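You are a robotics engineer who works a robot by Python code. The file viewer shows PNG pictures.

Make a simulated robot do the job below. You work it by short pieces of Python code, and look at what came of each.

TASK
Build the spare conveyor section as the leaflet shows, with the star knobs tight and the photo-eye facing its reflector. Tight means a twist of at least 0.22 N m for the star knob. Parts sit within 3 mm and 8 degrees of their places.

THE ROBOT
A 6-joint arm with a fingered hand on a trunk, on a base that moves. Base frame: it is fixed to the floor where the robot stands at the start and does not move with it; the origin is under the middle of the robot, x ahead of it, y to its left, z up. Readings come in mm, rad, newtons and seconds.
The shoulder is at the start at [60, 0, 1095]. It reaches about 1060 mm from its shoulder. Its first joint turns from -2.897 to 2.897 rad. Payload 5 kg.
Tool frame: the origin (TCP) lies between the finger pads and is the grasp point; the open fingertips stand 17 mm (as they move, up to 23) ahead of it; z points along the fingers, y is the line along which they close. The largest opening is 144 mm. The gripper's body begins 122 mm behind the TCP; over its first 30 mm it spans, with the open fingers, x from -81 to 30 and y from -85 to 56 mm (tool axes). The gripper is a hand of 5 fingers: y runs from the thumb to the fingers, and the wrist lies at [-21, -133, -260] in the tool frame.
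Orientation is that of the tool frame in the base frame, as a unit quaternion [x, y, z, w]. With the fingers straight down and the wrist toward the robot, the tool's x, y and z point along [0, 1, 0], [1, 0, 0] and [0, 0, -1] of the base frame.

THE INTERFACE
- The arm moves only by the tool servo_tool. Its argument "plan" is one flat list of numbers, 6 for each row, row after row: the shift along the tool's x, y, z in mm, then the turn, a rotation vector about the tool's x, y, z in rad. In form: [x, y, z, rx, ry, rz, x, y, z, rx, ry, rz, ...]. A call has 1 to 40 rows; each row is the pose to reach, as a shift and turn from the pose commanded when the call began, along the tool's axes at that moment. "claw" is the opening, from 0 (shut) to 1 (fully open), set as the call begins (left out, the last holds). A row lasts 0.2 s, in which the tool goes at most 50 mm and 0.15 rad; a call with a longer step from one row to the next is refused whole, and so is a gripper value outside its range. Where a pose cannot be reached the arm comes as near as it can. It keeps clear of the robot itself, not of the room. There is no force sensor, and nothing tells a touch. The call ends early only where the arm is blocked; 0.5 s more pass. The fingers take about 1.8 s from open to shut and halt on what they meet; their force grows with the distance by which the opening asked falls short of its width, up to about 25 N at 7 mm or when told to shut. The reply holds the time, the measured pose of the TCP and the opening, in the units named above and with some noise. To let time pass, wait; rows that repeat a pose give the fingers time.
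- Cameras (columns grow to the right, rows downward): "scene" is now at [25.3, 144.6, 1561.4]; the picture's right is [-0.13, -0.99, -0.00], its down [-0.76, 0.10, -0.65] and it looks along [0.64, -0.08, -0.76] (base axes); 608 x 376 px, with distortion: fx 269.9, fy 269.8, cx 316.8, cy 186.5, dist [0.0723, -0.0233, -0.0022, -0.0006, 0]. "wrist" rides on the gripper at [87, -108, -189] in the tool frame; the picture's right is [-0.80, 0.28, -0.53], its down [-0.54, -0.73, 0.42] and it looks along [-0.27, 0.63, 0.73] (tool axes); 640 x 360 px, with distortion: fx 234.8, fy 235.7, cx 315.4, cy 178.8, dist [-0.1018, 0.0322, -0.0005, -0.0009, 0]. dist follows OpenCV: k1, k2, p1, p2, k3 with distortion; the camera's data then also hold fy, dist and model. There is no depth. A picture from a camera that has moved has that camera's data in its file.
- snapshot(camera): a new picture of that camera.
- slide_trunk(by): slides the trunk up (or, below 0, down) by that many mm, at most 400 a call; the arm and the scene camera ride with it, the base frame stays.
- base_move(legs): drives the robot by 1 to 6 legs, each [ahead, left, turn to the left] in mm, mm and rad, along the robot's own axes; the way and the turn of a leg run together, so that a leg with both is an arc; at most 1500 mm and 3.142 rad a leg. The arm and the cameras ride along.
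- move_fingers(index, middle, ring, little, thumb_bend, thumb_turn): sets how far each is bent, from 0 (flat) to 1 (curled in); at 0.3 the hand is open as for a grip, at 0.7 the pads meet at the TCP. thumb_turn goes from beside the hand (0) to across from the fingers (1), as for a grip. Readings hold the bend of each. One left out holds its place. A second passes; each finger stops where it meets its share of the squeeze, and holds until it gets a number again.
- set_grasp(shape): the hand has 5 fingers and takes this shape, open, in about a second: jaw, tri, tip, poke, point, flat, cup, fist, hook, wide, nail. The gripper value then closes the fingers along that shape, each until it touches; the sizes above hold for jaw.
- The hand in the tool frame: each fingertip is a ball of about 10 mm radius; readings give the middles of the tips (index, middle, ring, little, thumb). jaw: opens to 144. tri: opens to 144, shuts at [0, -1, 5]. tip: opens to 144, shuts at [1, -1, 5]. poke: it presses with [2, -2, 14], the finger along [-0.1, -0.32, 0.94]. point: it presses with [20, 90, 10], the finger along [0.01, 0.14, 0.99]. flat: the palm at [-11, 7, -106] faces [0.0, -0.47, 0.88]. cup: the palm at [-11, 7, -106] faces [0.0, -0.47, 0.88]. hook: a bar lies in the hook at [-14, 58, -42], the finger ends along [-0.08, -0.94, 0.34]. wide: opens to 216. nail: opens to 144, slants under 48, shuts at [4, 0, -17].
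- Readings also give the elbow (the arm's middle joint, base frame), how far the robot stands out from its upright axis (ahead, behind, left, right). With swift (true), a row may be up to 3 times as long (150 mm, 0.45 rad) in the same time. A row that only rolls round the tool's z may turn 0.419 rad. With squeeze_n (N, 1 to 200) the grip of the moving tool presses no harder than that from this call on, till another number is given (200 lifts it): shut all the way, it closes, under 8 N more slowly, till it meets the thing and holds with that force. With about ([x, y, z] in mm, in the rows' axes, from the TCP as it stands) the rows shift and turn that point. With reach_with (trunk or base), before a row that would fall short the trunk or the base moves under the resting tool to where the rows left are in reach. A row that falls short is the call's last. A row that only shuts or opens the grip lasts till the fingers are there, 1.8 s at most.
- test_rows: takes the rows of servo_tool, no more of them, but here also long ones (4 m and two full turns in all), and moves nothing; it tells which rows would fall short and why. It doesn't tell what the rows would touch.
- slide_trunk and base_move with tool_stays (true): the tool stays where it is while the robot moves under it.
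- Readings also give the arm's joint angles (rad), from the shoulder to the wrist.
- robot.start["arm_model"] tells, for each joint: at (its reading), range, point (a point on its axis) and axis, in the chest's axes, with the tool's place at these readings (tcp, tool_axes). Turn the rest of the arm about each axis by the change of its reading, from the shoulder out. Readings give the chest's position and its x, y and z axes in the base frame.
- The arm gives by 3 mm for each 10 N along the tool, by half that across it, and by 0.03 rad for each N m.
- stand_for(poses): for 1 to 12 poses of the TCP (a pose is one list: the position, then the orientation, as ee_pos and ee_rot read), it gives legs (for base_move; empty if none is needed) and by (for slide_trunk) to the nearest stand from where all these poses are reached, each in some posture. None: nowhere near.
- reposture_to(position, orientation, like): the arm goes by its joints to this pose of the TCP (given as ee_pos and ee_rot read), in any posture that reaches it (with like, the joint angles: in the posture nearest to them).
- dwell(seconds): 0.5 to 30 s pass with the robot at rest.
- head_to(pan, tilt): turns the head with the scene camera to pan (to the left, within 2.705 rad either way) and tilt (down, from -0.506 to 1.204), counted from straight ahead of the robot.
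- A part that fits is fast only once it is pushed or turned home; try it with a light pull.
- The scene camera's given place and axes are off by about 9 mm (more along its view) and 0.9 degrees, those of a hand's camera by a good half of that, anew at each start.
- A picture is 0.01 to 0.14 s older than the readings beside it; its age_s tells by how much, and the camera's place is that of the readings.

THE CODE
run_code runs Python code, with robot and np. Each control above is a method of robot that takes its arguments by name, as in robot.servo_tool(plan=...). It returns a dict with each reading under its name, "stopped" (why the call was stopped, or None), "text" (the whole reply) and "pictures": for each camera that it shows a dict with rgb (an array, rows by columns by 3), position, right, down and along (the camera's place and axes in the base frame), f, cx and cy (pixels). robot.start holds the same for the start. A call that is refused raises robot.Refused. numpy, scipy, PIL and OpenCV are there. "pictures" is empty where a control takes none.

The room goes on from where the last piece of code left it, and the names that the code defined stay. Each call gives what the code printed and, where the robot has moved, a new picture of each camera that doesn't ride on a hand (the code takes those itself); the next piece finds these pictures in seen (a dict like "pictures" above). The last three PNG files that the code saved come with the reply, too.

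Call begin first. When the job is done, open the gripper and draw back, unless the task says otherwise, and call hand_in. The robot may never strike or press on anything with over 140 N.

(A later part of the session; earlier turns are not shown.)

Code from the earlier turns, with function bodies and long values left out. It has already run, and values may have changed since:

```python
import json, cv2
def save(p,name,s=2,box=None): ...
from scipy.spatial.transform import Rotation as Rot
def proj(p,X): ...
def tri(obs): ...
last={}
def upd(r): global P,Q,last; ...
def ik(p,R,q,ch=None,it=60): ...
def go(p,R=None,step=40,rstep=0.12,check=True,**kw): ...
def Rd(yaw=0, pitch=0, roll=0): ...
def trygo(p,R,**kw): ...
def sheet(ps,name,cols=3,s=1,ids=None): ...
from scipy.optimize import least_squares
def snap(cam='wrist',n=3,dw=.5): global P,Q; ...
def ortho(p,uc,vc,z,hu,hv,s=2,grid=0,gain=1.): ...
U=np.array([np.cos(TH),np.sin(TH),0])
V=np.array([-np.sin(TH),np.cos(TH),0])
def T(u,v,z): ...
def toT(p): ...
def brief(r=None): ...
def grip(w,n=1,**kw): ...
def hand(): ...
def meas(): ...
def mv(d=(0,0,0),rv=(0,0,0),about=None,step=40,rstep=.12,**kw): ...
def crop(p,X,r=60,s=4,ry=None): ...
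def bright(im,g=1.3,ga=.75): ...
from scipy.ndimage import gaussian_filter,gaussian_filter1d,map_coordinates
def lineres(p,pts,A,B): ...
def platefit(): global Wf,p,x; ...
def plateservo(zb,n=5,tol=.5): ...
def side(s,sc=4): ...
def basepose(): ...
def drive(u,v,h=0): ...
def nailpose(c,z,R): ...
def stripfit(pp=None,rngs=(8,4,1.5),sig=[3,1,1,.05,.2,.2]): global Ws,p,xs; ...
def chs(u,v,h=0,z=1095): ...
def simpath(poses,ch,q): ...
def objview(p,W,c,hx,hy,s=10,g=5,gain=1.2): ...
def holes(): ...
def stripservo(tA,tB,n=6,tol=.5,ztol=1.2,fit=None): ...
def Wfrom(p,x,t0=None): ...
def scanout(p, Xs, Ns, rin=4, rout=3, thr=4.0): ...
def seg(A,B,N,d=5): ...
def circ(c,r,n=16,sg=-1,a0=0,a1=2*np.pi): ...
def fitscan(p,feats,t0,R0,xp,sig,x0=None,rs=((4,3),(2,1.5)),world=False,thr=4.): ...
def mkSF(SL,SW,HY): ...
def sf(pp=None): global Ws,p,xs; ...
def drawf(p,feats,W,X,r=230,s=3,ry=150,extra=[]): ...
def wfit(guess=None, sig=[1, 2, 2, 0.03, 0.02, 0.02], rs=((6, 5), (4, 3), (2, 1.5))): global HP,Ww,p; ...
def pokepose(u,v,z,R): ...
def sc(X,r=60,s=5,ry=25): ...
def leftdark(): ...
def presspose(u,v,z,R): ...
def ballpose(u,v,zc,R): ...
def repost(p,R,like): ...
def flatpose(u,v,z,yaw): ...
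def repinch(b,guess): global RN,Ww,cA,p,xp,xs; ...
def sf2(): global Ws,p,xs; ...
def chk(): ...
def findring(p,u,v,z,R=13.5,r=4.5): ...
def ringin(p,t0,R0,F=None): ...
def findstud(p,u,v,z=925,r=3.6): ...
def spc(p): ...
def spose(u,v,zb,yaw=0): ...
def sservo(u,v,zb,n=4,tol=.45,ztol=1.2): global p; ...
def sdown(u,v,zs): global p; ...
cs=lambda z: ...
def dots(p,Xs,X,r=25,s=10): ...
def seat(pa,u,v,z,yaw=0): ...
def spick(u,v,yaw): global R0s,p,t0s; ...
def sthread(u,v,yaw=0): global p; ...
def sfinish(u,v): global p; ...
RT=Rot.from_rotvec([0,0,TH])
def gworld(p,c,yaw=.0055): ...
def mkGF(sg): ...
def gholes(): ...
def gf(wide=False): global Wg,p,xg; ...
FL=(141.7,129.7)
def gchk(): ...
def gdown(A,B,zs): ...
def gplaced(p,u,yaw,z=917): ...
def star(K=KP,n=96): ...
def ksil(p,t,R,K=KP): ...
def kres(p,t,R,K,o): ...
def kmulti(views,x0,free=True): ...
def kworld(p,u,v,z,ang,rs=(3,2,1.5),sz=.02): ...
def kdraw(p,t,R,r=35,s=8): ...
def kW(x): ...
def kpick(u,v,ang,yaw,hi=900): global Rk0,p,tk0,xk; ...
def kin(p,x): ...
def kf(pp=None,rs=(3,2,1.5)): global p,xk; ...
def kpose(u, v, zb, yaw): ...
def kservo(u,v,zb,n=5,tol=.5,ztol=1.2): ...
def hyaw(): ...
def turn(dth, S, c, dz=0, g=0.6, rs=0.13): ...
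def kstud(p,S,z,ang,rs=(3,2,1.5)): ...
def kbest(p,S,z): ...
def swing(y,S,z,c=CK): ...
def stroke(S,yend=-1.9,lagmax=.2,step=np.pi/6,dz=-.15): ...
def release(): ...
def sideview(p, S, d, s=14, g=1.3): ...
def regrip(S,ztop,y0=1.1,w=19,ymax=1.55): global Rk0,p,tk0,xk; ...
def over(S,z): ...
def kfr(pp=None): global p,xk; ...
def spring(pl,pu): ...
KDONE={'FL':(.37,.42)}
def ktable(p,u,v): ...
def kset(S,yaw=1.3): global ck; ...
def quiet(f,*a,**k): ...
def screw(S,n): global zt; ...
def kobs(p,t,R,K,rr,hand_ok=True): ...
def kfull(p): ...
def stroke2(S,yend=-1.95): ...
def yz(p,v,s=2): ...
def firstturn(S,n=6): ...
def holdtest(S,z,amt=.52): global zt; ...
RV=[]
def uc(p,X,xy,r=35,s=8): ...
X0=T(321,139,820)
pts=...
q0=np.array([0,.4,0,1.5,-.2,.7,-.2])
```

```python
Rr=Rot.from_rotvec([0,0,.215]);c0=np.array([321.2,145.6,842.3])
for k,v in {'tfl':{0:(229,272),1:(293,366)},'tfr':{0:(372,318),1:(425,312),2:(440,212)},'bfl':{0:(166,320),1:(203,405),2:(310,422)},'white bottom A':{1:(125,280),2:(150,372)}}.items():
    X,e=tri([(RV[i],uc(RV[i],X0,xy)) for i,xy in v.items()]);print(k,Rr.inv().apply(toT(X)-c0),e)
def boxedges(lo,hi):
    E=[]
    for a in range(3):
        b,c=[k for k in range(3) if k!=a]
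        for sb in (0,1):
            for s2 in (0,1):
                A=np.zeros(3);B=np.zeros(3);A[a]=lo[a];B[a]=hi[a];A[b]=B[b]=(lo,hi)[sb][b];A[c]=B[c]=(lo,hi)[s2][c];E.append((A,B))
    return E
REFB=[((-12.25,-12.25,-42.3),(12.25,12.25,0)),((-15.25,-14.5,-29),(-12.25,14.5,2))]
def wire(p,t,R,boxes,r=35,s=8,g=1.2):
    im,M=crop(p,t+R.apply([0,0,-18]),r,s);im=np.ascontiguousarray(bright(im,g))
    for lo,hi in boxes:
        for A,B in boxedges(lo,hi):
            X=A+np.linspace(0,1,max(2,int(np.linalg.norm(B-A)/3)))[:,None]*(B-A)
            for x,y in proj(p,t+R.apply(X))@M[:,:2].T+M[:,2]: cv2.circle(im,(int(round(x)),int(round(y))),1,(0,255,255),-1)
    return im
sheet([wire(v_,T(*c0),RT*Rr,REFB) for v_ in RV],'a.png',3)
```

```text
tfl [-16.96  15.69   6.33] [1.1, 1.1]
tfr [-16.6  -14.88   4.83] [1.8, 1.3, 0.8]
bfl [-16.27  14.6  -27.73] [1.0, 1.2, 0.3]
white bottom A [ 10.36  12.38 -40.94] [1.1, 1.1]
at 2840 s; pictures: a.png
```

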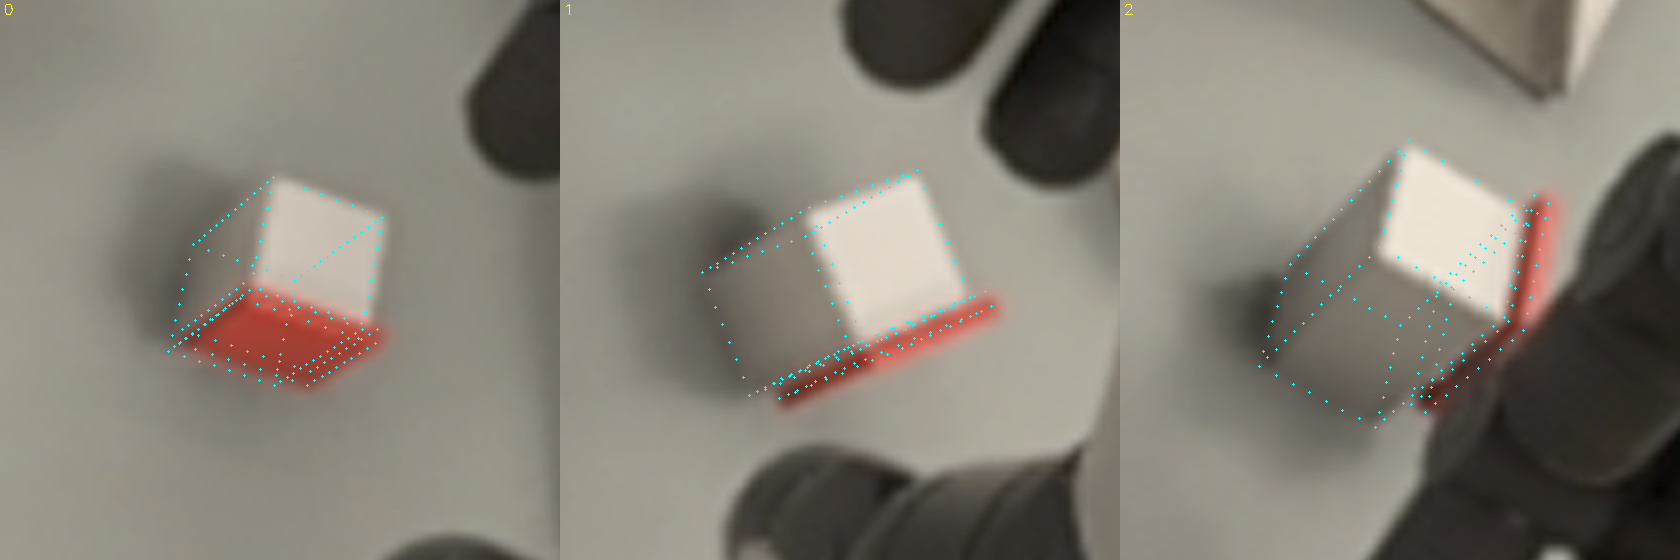

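```python
REFB=[((-12.5,-12.5,-42.3),(12.5,12.5,0)),((-16.3,-15,-28),(-12.5,15,4))]
RF=[seg((12.5,-10,0),(12.5,10,0),(1,0,0),2),seg((-7,12.5,0),(10.5,12.5,0),(0,1,0),2),seg((-5,-12.5,0),(10.5,-12.5,0),(0,-1,0),2),seg((-12.5,-12,4),(-12.5,11,4),(-1,0,0),2)]
def bworld(p,F,c,yaw,sz=.02):
    x,W,info,mad=fitscan(p,F,T(*c),RT*Rot.from_rotvec([0,0,yaw]),np.zeros(6),[3,3,sz,.001,.001,.1],rs=((3,3),(1.5,1.5)),world=True,thr=5)
    c=toT(W([0,0,0]));print(c,round(yaw+x[5],3),info,round(mad,2),'TCP',toT(p['P']));return c,yaw+x[5]
c0=np.array([321,145.6,842.3])
for v_ in RV[:2]: bworld(v_,RF,c0,.215)
grip(48,1);Rg=Rd(.215);off=Rg.apply([0,-2,0])
go(T(290,230,910),Rd(0));go(T(*c0[:2],900)+off,Rg);go(T(*c0[:2],868)+off,Rg,step=15)
p=snap();c0,y0=bworld(p,RF,c0,.215)
go(T(*c0[:2],833)+off,Rd(y0),step=8);p=snap();c1,y1=bworld(p,RF,c0,y0)
save(wire(p,T(*c1),RT*Rot.from_rotvec([0,0,y1]),REFB,45),'a.png',1)
```

```text
[321.36 145.03 842.3 ] 0.224 [(10, -0.0), (8, -0.1), (7, -0.1), 0] 0.07 TCP [251.11 149.64 977.45]
[319.96 146.02 842.3 ] 0.223 [(1, 0.0), (3, -0.1), (7, -0.1), 0] 0.06 TCP [298.71 198.98 930.6 ]
[319.85 145.38 842.3 ] 0.231 [(10, 0.0), (4, -0.2), (7, -0.1), 0] 0.07 TCP [317.64 146.11 865.98]
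[320.3  145.56 842.3 ] 0.225 [(10, -0.5), (7, -0.1), (5, -0.3), (10, -0.1)] 0.26 TCP [317.14 146.07 832.4 ]
at 2849 s; pictures: scene, a.png
```

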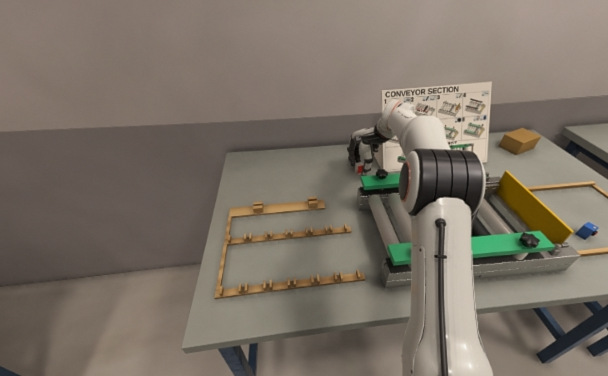

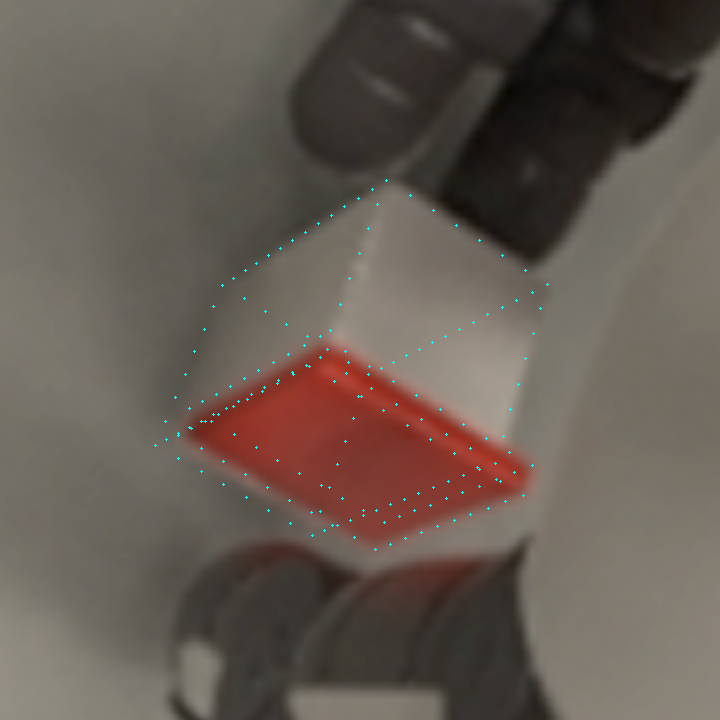

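```python
mv((.8,-.1,0),step=1);pb=snap(n=5);c1,y1=bworld(pb,RF,c0,y0)
grip(34,2);grip(18,3);upd(robot.dwell(seconds=1.5));hand()
pa=snap(n=5);c2,y2=bworld(pa,RF,c1,y1)
tb0=pa['Q'].inv().apply(T(*c2)-pa['P']);Rb0=pa['Q'].inv()*RT*Rot.from_rotvec([0,0,y2]);print(tb0)
mv((0,0,30),step=8);go(T(290,200,960),Rd(0));p=snap(n=5);hand()
inh=lambda p:(p['P']+p['Q'].apply(tb0),p['Q']*Rb0)
sheet([wire(pa,*inh(pa),REFB,40),wire(p,*inh(p),REFB,40)],'a.png',2)
```

```text
[319.03 146.31 842.3 ] 0.253 [(9, -0.3), (7, -0.1), (5, -0.3), (8, -0.3)] 0.25 TCP [317.65 146.43 832.34]
tri 25.1 [0.63, 0.63, 1.0, 1.0, 0.63, 1.0] [[12.0, 22.0, 6.0], [-12.2, 21.6, 5.5], [-35.3, -5.7, -92.8], [-52.1, -8.1, -99.9], [0.0, -22.9, 3.6]]
[319.27 145.87 842.3 ] 0.237 [(10, -0.1), (8, -0.1), (6, -0.6), (5, -0.4)] 0.23 TCP [317.65 146.43 832.26]
[ -0.9    1.41 -10.05]
tri 25.1 [0.63, 0.63, 1.0, 1.0, 0.63, 1.0] [[12.0, 22.0, 6.0], [-12.2, 21.6, 5.5], [-35.3, -5.7, -92.8], [-52.1, -8.1, -99.9], [0.0, -22.9, 3.6]]
at 2858 s; pictures: scene, a.png
```

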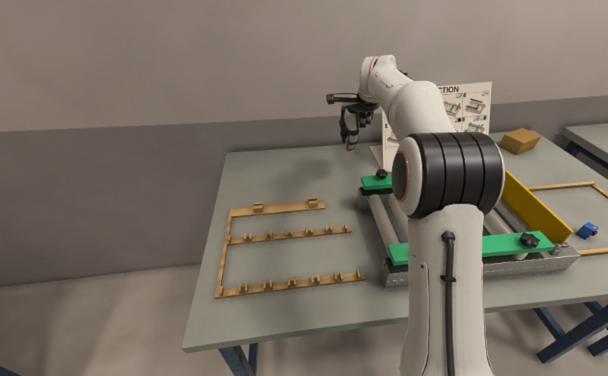

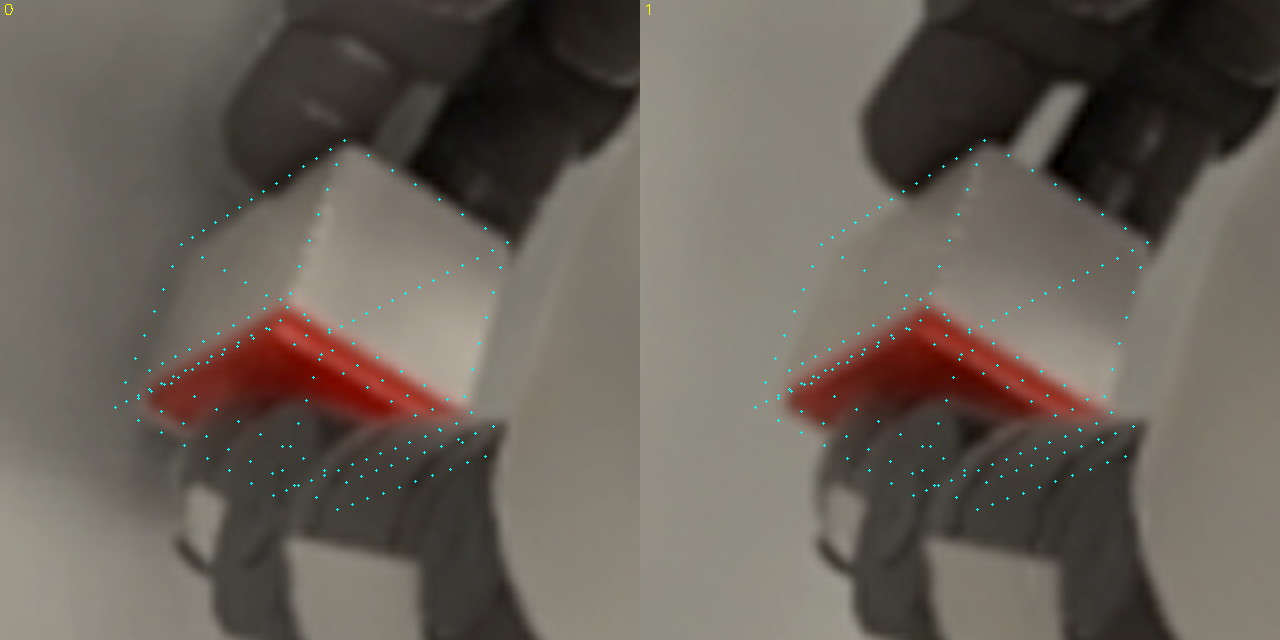

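```python
def enh(p):
    q=dict(p);f=cv2.GaussianBlur(p['rgb'].astype(np.float32),(0,0),.5);s=f.sum(2)+30
    d=(f[...,0]-f[...,1])/s*3;g=np.clip(110+d*1500,0,255);l=np.clip((f.mean(2)-40)*2.2,0,255)
    q['rgb']=np.dstack([g,l*.5+g*.5,l]).astype(np.uint8);return q
def wire2(p,t,R,boxes,r=35,s=10):
    im,M=crop(p,t+R.apply([0,0,-18]),r,s);im=np.ascontiguousarray(im)
    for lo,hi in boxes:
        for A,B in boxedges(lo,hi):
            for X in (A,B):
                x,y=(proj(p,t+R.apply(X))@M[:,:2].T+M[:,2])[0];cv2.circle(im,(int(round(x)),int(round(y))),3,(0,255,0),1)
    return im
sheet([wire2(enh(pa),*inh(pa),REFB[:1],35),wire2(enh(p),*inh(p),REFB[:1],35),wire2(enh(RV[2]),T(*c0),RT*Rot.from_rotvec([0,0,.225]),REFB[:1],35),wire2(enh(RV[1]),T(*c0),RT*Rot.from_rotvec([0,0,.225]),REFB[:1],35)],'a.png',2)
```

```text
at 2858 s; pictures: a.png
```

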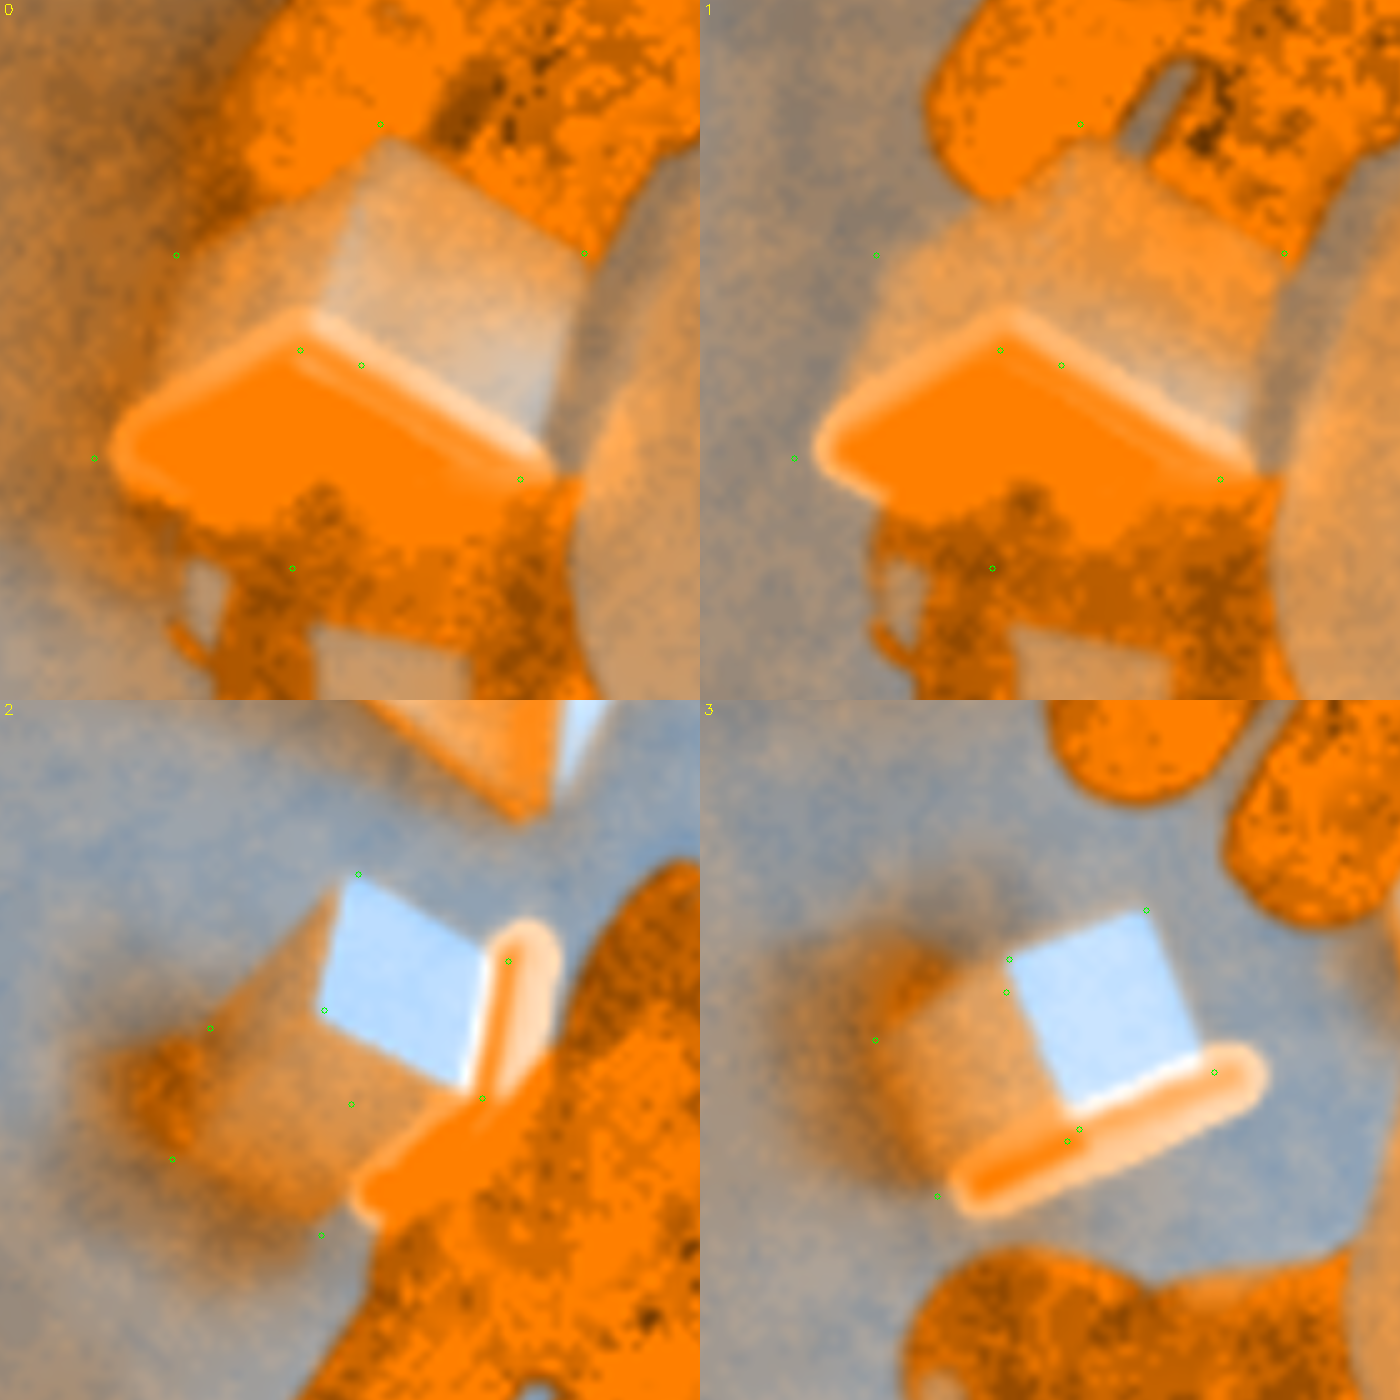

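```python
go(T(250,170,1020),Rd(0))
drive(-860,255,0)
upd(robot.slide_trunk(by=1095-float(last['chest position'][2])));brief()
drive(-860,-100,0);drive(-700,-100,0);upd(robot.head_to(pan=-.35,tilt=.85))
go(T(-60,-120,1060),Rd(0));BV=[snap(n=6)]
go(T(-150,-30,990),Rd(0));BV.append(snap(n=6))
go(T(-120,-290,1010),Rd(0));BV.append(snap(n=6))
sheet([wire2(v_,*inh(v_),REFB[:1],35,8) for v_ in BV]+[ortho(BV[2],-142,-222,900,20,20,14,5,1.)],'a.png',2);brief()
```

```text
base [-871.145, 255.947, -0.015] None
t 2862.8 T [ -89.76  166.94 1143.6 ] w 25.1 q [0.17, 0.43, 0.0, 1.22, -0.12, 0.99, -0.5] 
base [-859.778, -93.858, -0.014] None
base [-697.503, -99.988, -0.015] None
t 2875.1 T [-119.34 -291.92 1012.01] w 24.5 q [0.49, 0.08, 0.0, 2.02, 0.44, 0.62, -1.1]
at 2875 s; pictures: scene, a.png
```

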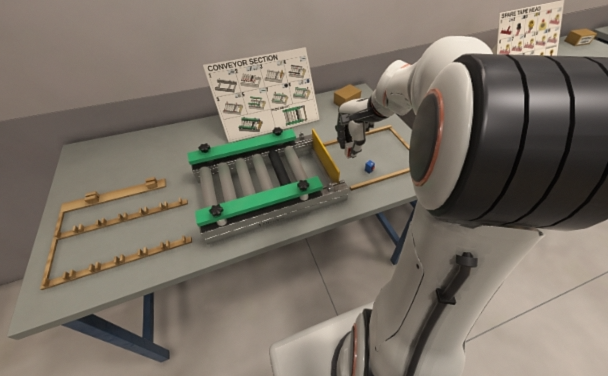

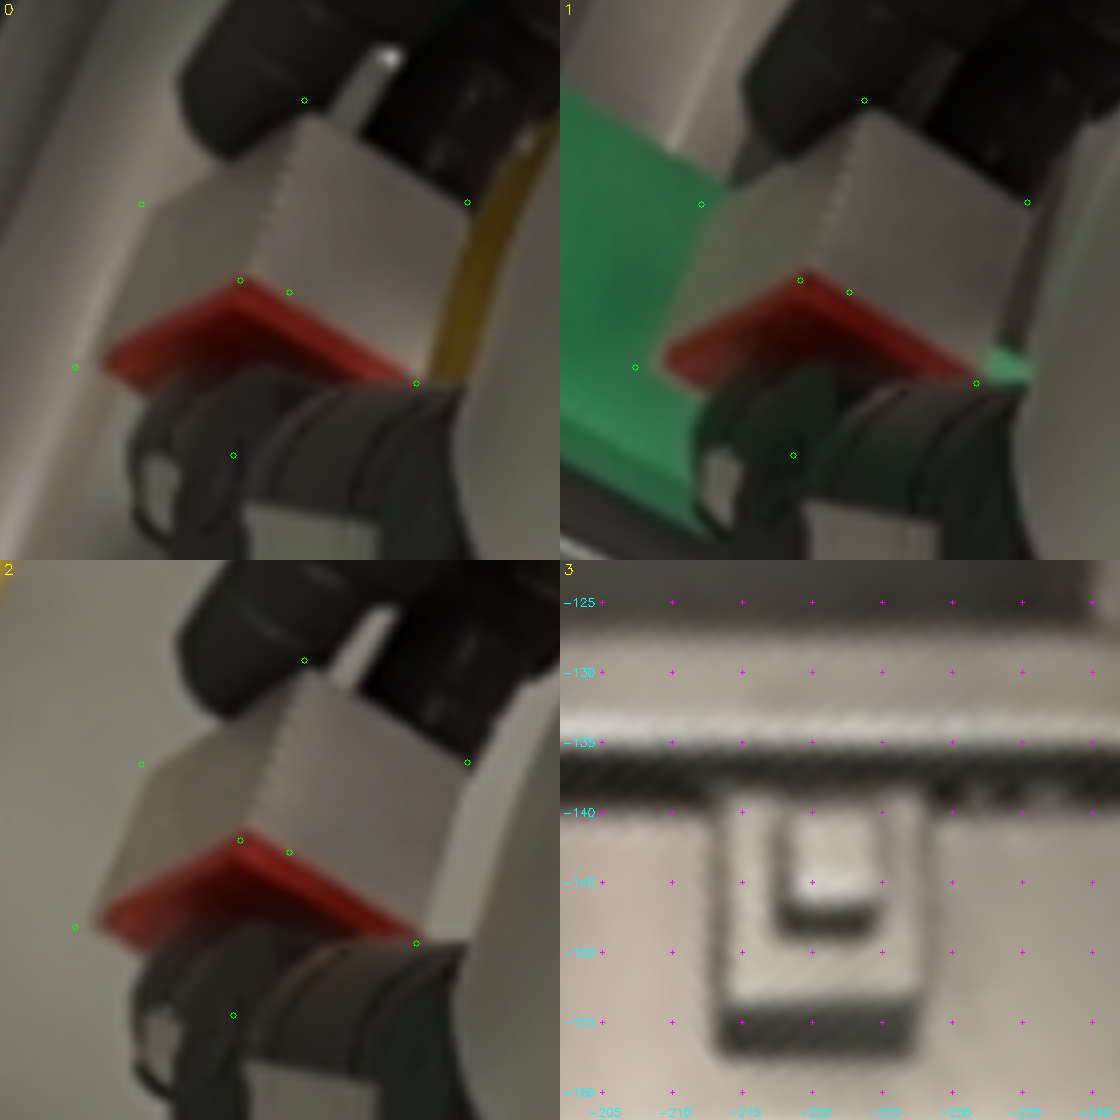

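```python
def eobs(p,A,B,rr,thr=5,n=None):
    f=p['rgb'].astype(np.float32);n=n or max(3,int(np.linalg.norm(B-A)/1.5));ts=np.linspace(0,1,n)
    uv=proj(p,A+ts[:,None]*(B-A));tg=uv[-1]-uv[0];tg/=np.linalg.norm(tg);nr=np.array([-tg[1],tg[0]])
    ss=np.arange(-rr-1,rr+1.01,.25);pr=0
    for o in (-.7,0,.7):
        pts=uv[:,None]+tg*o+nr*ss[None,:,None]
        pr=pr+np.stack([map_coordinates(f[...,c],[pts[...,1],pts[...,0]],order=1,mode='nearest') for c in range(3)],-1)/3
    g=np.linalg.norm(gaussian_filter1d(pr,2.,axis=1,order=1)*4,axis=2);out=[]
    for j in range(n):
        m=4+np.argmax(g[j,4:-4])
        if g[j,m]<thr or m in(4,len(ss)-5): continue
        y0,y1,y2=g[j,m-1:m+2];s_=ss[m]+.125*(y0-y2)/(y0-2*y1+y2);out.append((ts[j],*(uv[j]+nr*s_),*nr))
    return np.array(out).reshape(-1,5)
def efit(views,pose,edges,x0,xp,sig,rs=(3,2,1.5),xs=None):
    x=np.array(x0,float)
    def segs(p,x):
        t,R=pose(p,x);return [(t+R.apply(A),t+R.apply(B)) for A,B in edges(x)]
    for rr in rs:
        O=[[eobs(p,A,B,rr) for A,B in segs(p,x)] for p in views]
        rr_=lambda x:[((proj(p,A+o[:,:1]*(B-A))-o[:,1:3])*o[:,3:5]).sum(1) if len(o) else np.zeros(0) for p,Op in zip(views,O) for (A,B),o in zip(segs(p,x),Op)]
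        x=least_squares(lambda x:np.concatenate([r/.25*min(1,np.sqrt(4/max(1,len(r)))) for r in rr_(x)]+[(x-xp)/np.array(sig)]),x,loss='soft_l1',x_scale=np.array(sig)).x
    r=rr_(x);return x,[(len(a),round(float(np.median(a)),1)) if len(a) else 0 for a in r],round(float(np.median(abs(np.concatenate(r)))),2)
def redges(x):
    a,H=x[6],x[7]   # origin: bottom centre
    return [(np.array(A,float),np.array(B,float)) for A,B in [((a,-a+2,H),(a,a-2,H)),((a-2,-a,H),(-4,-a,H)),((a-2,a,H),(-6,a,H)),((a,a,2),(a,a,H-22)),((a,a,H-14),(a,a,H-3)),((a-2,a,0),(-a+4,a,0))]]
tb1=tb0+Rb0.apply([0,-1,-41.8])
def bpose(p,x): return p['P']+p['Q'].apply(tb1+x[:3]),p['Q']*Rot.from_rotvec(x[3:6])*Rb0
xp_=np.array([0,0,0,0,0,0,12,41.]);SB=[3,3,.8,.03,.03,.1,.4,1.5]
np.set_printoptions(precision=3,suppress=True)
for vs in ([BV[0]],[BV[1]],[BV[2]],BV,[pa]):
    x,info,m=efit(vs,bpose,redges,xp_,xp_,SB);print(tb1+x[:3],x[3:],m,info[:6])
np.set_printoptions(precision=2,suppress=True)
xb=efit(BV,bpose,redges,xp_,xp_,SB)[0]
RB=[((-xb[6],-xb[6],0),(xb[6],xb[6],xb[7]))]
def wire3(p,t,R,boxes,r=35,s=8,g=1.4): return wire(p,t+R.apply([0,0,40]),R,[(np.array(lo)-[0,0,40],np.array(hi)-[0,0,40]) for lo,hi in boxes],r,s,g)
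sheet([wire3(v_,*bpose(v_,xb),RB) for v_ in BV],'a.png',3)
```

```text
[-2.125  0.736 31.639] [-0.031 -0.028  0.008 12.409 43.164] 0.1 [(13, -0.1), (9, 0.0), (10, -0.1), (11, 0.0), (7, -0.2), (11, -0.0)]
[-2.279  0.902 31.622] [-0.02  -0.031  0.026 12.565 42.926] 0.11 [(14, -0.1), (9, 0.0), (11, -0.2), (12, 0.1), (7, -0.4), (10, -0.0)]
[-2.195  1.017 31.65 ] [-0.005 -0.029  0.012 12.316 42.434] 0.11 [(13, -0.2), (9, 0.0), (10, -0.3), (11, 0.0), (7, -0.3), (12, -0.0)]
[-2.115  1.036 31.629] [-0.041 -0.039  0.009 12.328 44.016] 0.14 [(13, 0.2), (9, 0.1), (10, 0.1), (12, -0.1), (7, -0.5), (12, -0.0)]
[-3.495  2.25  31.604] [-0.011 -0.047 -0.004 12.583 41.103] 0.19 [(14, -0.2), (9, 0.0), (11, -0.2), (11, 0.1), (7, -0.4), (11, -0.1)]
at 2875 s; pictures: a.png
```

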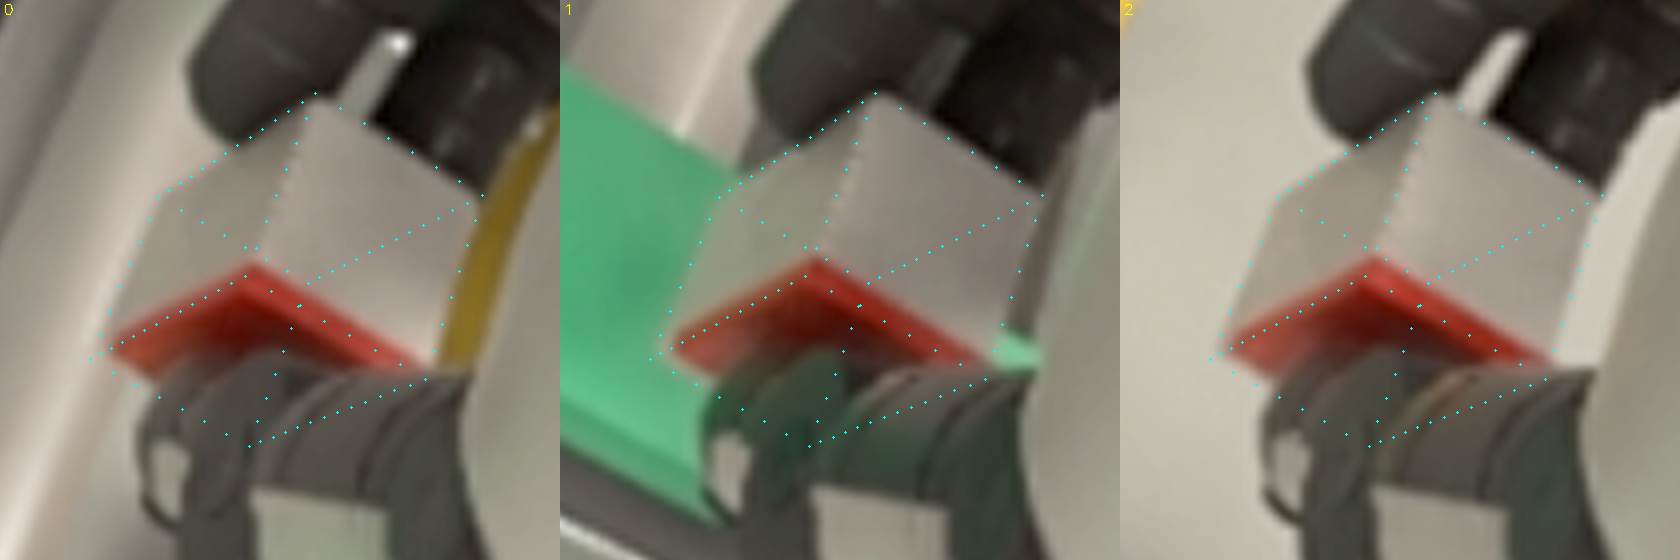

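```python
xb=np.array([*(np.array([-2.0,1.0,31.3])-tb1),-.015,-.02,.012,12.4,42.5])
def bplace(u,v,zb,yaw):
    R=RT*Rot.from_rotvec([0,0,yaw])*(Rot.from_rotvec(xb[3:6])*Rb0).inv()
    return T(u,v,zb)-R.apply(tb1+xb[:3]),R
go(T(-142,-222,1010),Rd(0));go(T(-142,-222,1010),Rd(-1.6));go(T(-142,-222,1005),Rd(-3.0));brief()
PV=[]
for X in [(-150,-185,945),(-150,-195,925),(-142,-222,945)]:
    go(*bplace(*X,np.pi),step=15);PV.append(snap(n=6))
sheet([ortho(v_,-142,-222,900,20,20,12,5,1.) for v_ in PV],'a.png',3);save(bright(PV[-1]['rgb']),'b.png');brief()
```

```text
t 2882.3 T [-141.05 -222.29 1005.3 ] w 24.3 q [0.11, 0.6, 0.0, 1.31, -1.05, 2.37, 2.0] 
t 2887.4 T [-141.28 -223.68  975.8 ] w 24.3 q [0.13, 0.62, 0.0, 1.34, -0.92, 2.25, 2.19]
at 2887 s; pictures: scene, a.png, b.png
```

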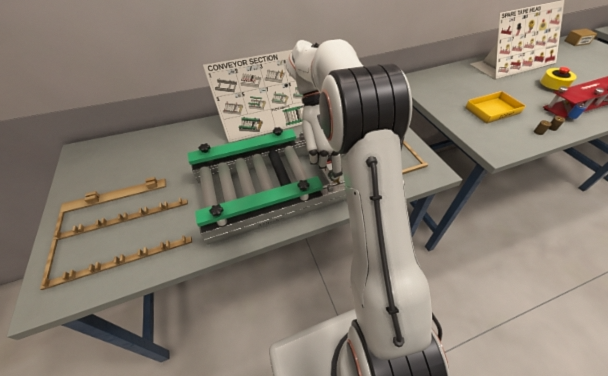

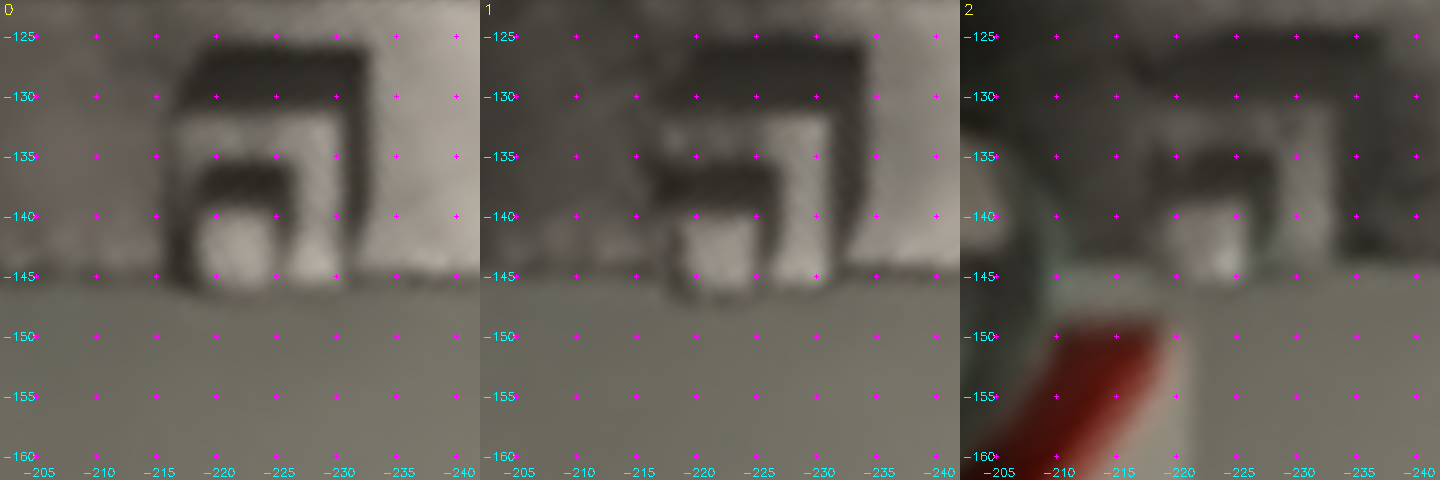

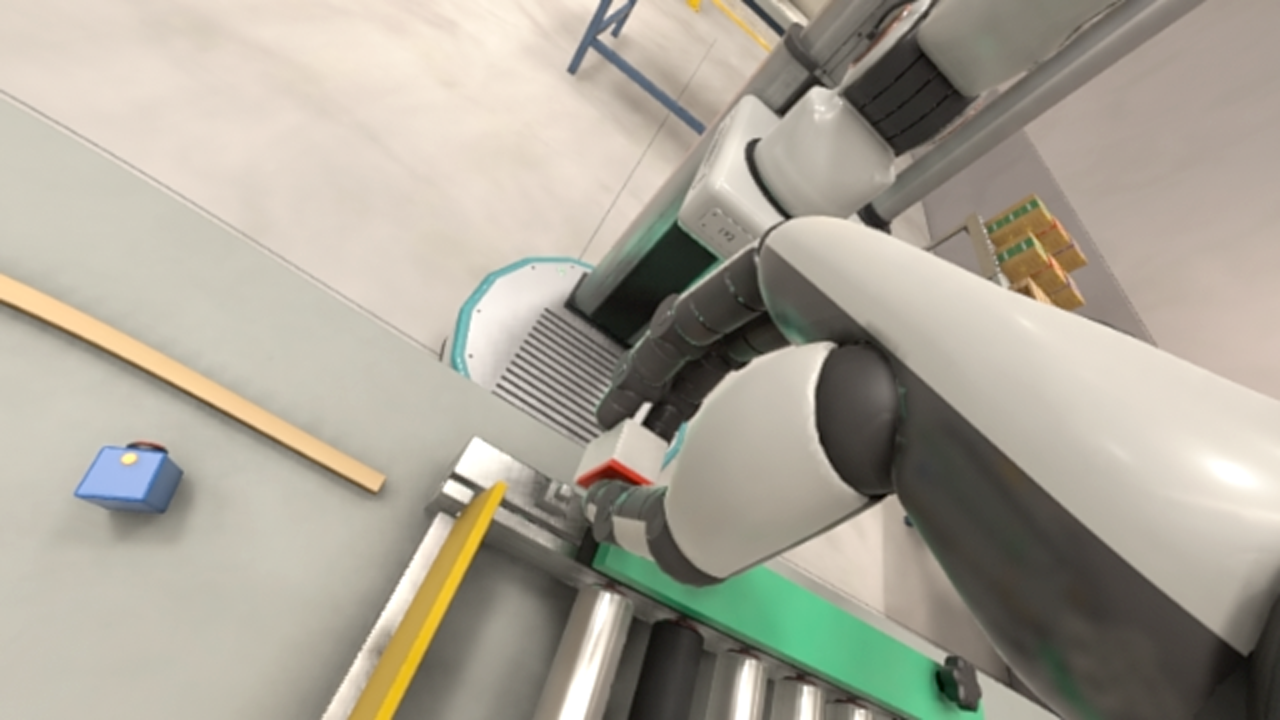

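```python
NP=(-142.7,-221.9);xb0=xb.copy();BE=redges;BB=[((-12.4,-12.4,0),(12.4,12.4,42.5))]
def bf(sz=.05,st=.015):
    global p,xb
    p=snap(n=4);xp=xb0.copy();x,info,m=efit([p],bpose,BE,xb,xp,[2,2,sz,st,st,.06]+[.01]*(len(xb)-6),rs=(2.5,1.5));xb=x
    t,R=bpose(p,x);b=toT(t);ax=R.apply([1.,0,0]);up=R.apply([0,0,1.])
    print('d',x[:3]-xb0[:3],(x[3:6]-xb0[3:6])*1e3//1,'bottom',b,'yaw %.3f'%np.arctan2(ax@V,ax@U),'lean',np.array([up@U,up@V])*1e3//1,m,last['width']);return b
def bservo(u,v,zb,n=5,tol=.6,ztol=1.2):
    for i in range(n):
        b=bf();e=np.array([u,v,zb])-b
        if np.linalg.norm(e[:2])<tol and abs(e[2])<ztol: return True
        mv(e*np.array([.7,.7,1 if abs(e[2])>3 else .7]),step=4)
    bf();return False
bf();go(*bplace(*NP,920,np.pi),step=8)
print(bservo(*NP,904));ims=[wire3(p,*bpose(p,xb),BB,s=6)]
for i in range(3):
    b=toT(bpose(p,xb)[0]);mv(((NP[0]-b[0])*.5,(NP[1]-b[1])*.5,-3),step=1);bf();ims.append(wire3(p,*bpose(p,xb),BB,s=6))
sheet(ims,'a.png',4)
```

```text
d [ 0.02 -0.13  0.  ] [ -6. -10.  18.] bottom [-141.54 -222.38  944.45] yaw 3.123 lean [  3. -10.] 0.17 24.3
d [ 0.02 -0.02 -0.  ] [-5. -6. 26.] bottom [-144.63 -221.17  921.  ] yaw 3.132 lean [-3. -3.] 0.13 24.3
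d [ 0.17  0.34 -0.  ] [-20.  -5.  21.] bottom [-143.04 -221.36  903.6 ] yaw 3.138 lean [12. -3.] 0.17 24.3
d [ 0.05  0.36 -0.  ] [-20.  -7.  14.] bottom [-143.43 -222.03  905.76] yaw -3.139 lean [12. -5.] 0.14 24.3
d [ 0.06  0.24 -0.  ] [-17.  -9.  20.] bottom [-141.51 -223.41  903.63] yaw 3.137 lean [ 9. -6.] 0.11 24.3
d [ 0.37  0.1  -0.  ] [-13.  -2.  34.] bottom [-142.61 -221.02  903.84] yaw 3.123 lean [5. 0.] 0.22 24.3
d [ 0.02  0.5  -0.  ] [-24.  -8.  11.] bottom [-143.04 -221.88  904.15] yaw -3.138 lean [16. -5.] 0.15 24.3
False
d [-0.75 -1.23 -0.  ] [18. 10. 57.] bottom [-140.71 -221.57  901.59] yaw 3.101 lean [-27.  13.] 0.19 22.2
d [-0.35 -2.37  0.  ] [42. 13. 74.] bottom [-140.75 -222.21  898.02] yaw 3.084 lean [-51.  16.] 0.19 20.9
d [ 0.19 -3.49  0.  ] [58. 34. 81.] bottom [-139.92 -221.91  895.83] yaw 3.079 lean [-68.  37.] 0.21 19.5
at 2901 s; pictures: scene, a.png
```

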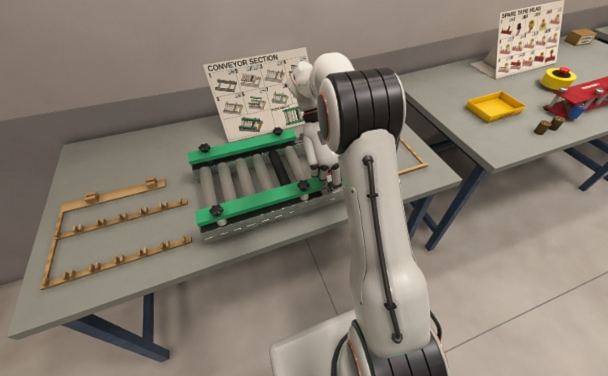

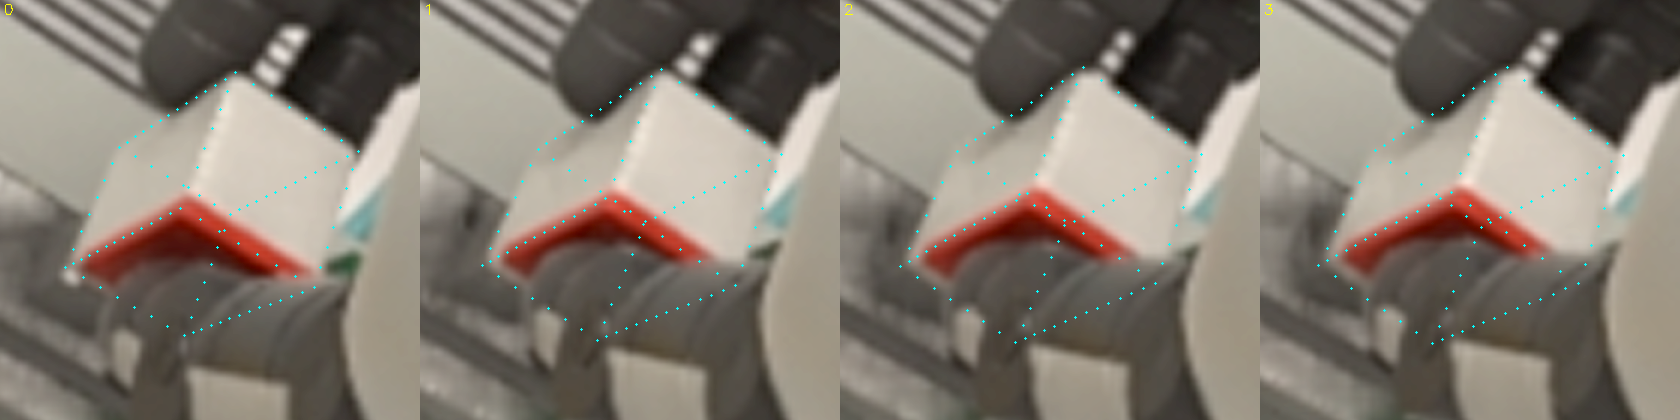

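```python
hand();brief()
xb=xb0.copy();bf(sz=5,st=.015);bf(sz=5,st=.05)
sheet([wire3(p,*bpose(p,xb),BB,45,8),sc(T(*NP,910),40,9,40)],'a.png',2)
```

```text
tri 19.5 [0.66, 0.65, 1.0, 1.0, 0.64, 1.0] [[12.3, 18.5, 5.0], [-11.7, 19.6, 5.2], [-34.7, -5.8, -93.0], [-52.1, -8.1, -99.9], [-0.3, -22.1, 4.5]]
t 2900.9 T [-143.22 -223.03  927.09] w 19.5 q [0.13, 0.66, 0.0, 1.41, -0.82, 2.08, 2.3] 
d [-0.79 -1.27  2.26] [44. 38. 78.] bottom [-142.17 -221.04  893.08] yaw 3.081 lean [-53.  40.] 0.2 20.1
d [-0.69 -1.78  2.55] [69. 38. 84.] bottom [-141.64 -221.05  892.76] yaw 3.076 lean [-77.  41.] 0.2 19.9
at 2902 s; pictures: scene, a.png
```

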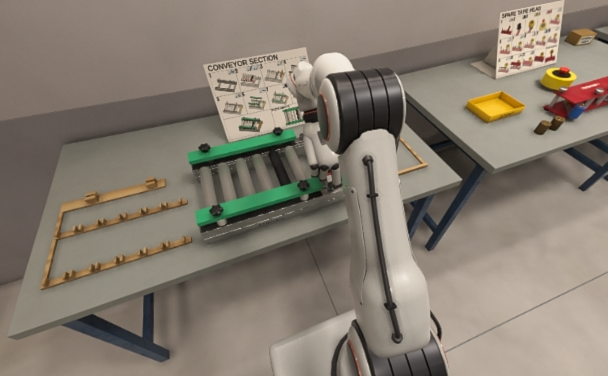

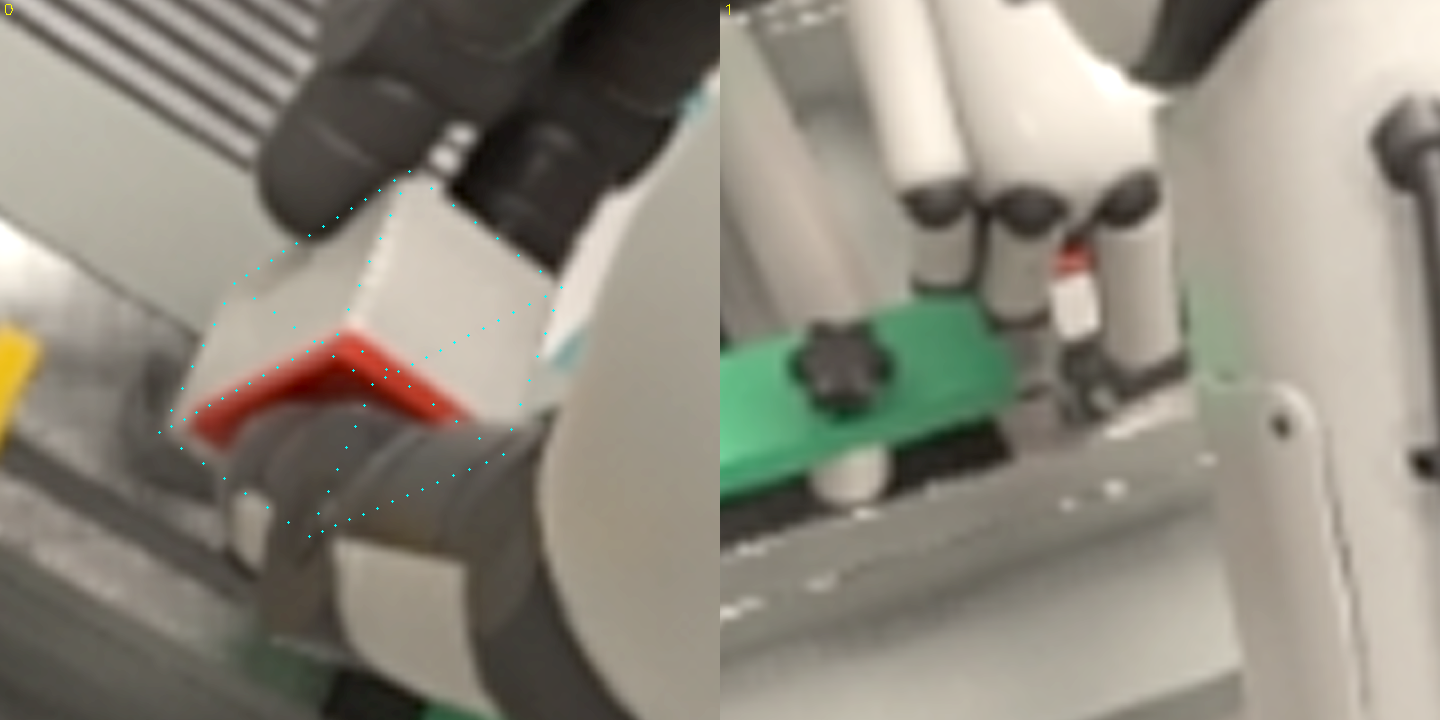

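```python
ims=[]
for i in range(3):
    mv((0,0,-2.5),step=1);bf(sz=3);print(toT(P),last['fingertips']);ims.append(wire3(p,*bpose(p,xb),BB,s=7))
sheet(ims,'a.png',3)
```

```text
d [-0.82 -2.37  1.36] [46. 19. 71.] bottom [-141.78 -222.39  891.33] yaw 3.090 lean [-56.  22.] 0.23 20.0
[-143.98 -224.47  924.  ] [[12.6, 18.0, 6.5], [-11.7, 19.6, 5.2], [-34.7, -5.8, -93.0], [-52.1, -8.1, -99.9], [0.1, -21.1, 4.0]]
d [-1.1  -1.91  1.08] [30. 16. 78.] bottom [-141.64 -221.49  890.78] yaw 3.082 lean [-41.  20.] 0.23 19.0
[-143.39 -223.79  923.19] [[11.5, 17.8, 5.0], [-11.7, 19.6, 5.2], [-34.7, -5.8, -93.0], [-52.1, -8.1, -99.9], [0.1, -21.1, 4.0]]
d [-1.88 -1.85  0.22] [  1. -21.  72.] bottom [-141.51 -221.39  889.78] yaw 3.089 lean [-14. -18.] 0.26 20.4
[-143.22 -224.48  921.36] [[11.5, 17.8, 5.0], [-13.4, 17.4, 6.1], [-35.2, -5.9, -93.0], [-52.1, -8.1, -99.9], [0.3, -23.1, 3.9]]
at 2906 s; pictures: scene, a.png
```

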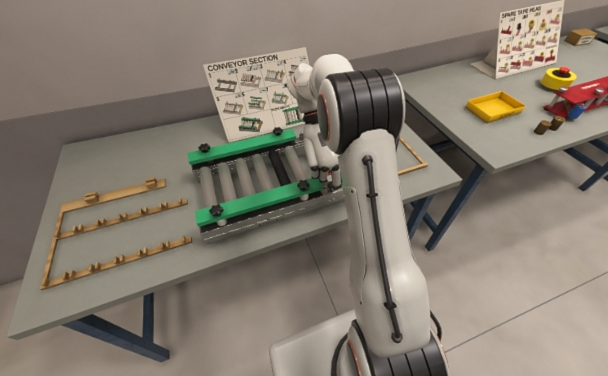

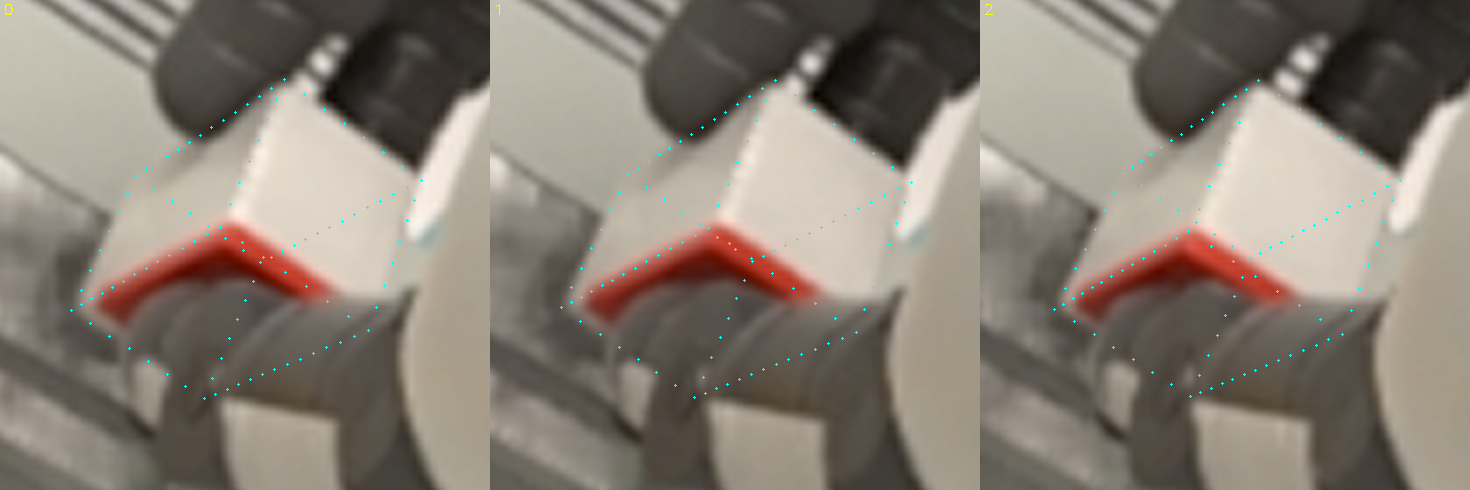

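```python
grip(12,3);upd(robot.dwell(seconds=1));bf(sz=3);print(toT(P))
for dz in (-2.5,-2.5,2.5,2.5,2,2):
    mv((0,0,dz),step=1);bf(sz=3);print(dz,toT(P))
save(wire3(p,*bpose(p,xb),BB,s=8),'a.png',1)
```

```text
d [-2.47 -1.04  0.25] [ -5. -20.  76.] bottom [-141.91 -221.29  889.41] yaw 3.085 lean [ -9. -17.] 0.34 18.8
[-142.8  -224.94  921.05]
d [-2.88 -0.22  0.62] [-11. -20.  74.] bottom [-141.66 -220.83  888.85] yaw 3.088 lean [ -3. -16.] 0.25 18.6
-2.5 [-141.74 -224.85  920.89]
d [-2.81 -0.24  0.37] [ -2. -20.  86.] bottom [-141.46 -221.04  888.86] yaw 3.076 lean [-12. -15.] 0.23 18.6
-2.5 [-141.54 -224.97  920.66]
d [-2.93 -0.04  0.6 ] [ -7. -21.  92.] bottom [-141.74 -220.79  888.76] yaw 3.070 lean [ -7. -17.] 0.24 18.6
2.5 [-141.6  -224.86  920.8 ]
d [-3.04  0.24  1.07] [ -8. -21.  99.] bottom [-142.16 -220.68  888.52] yaw 3.064 lean [ -4. -18.] 0.29 18.4
2.5 [-141.71 -224.84  921.03]
d [-2.85  0.19  1.27] [  7. -26. 137.] bottom [-142.99 -220.59  889.24] yaw 3.025 lean [-22. -21.] 0.25 17.3
2 [-142.65 -224.53  921.95]
d [-1.76 -4.42  0.67] [135. -19. 197.] bottom [-138.58 -220.99  890.32] yaw 2.964 lean [-150.   -6.] 0.35 17.6
2 [-142.87 -224.    922.26]
at 2916 s; pictures: scene, a.png
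```

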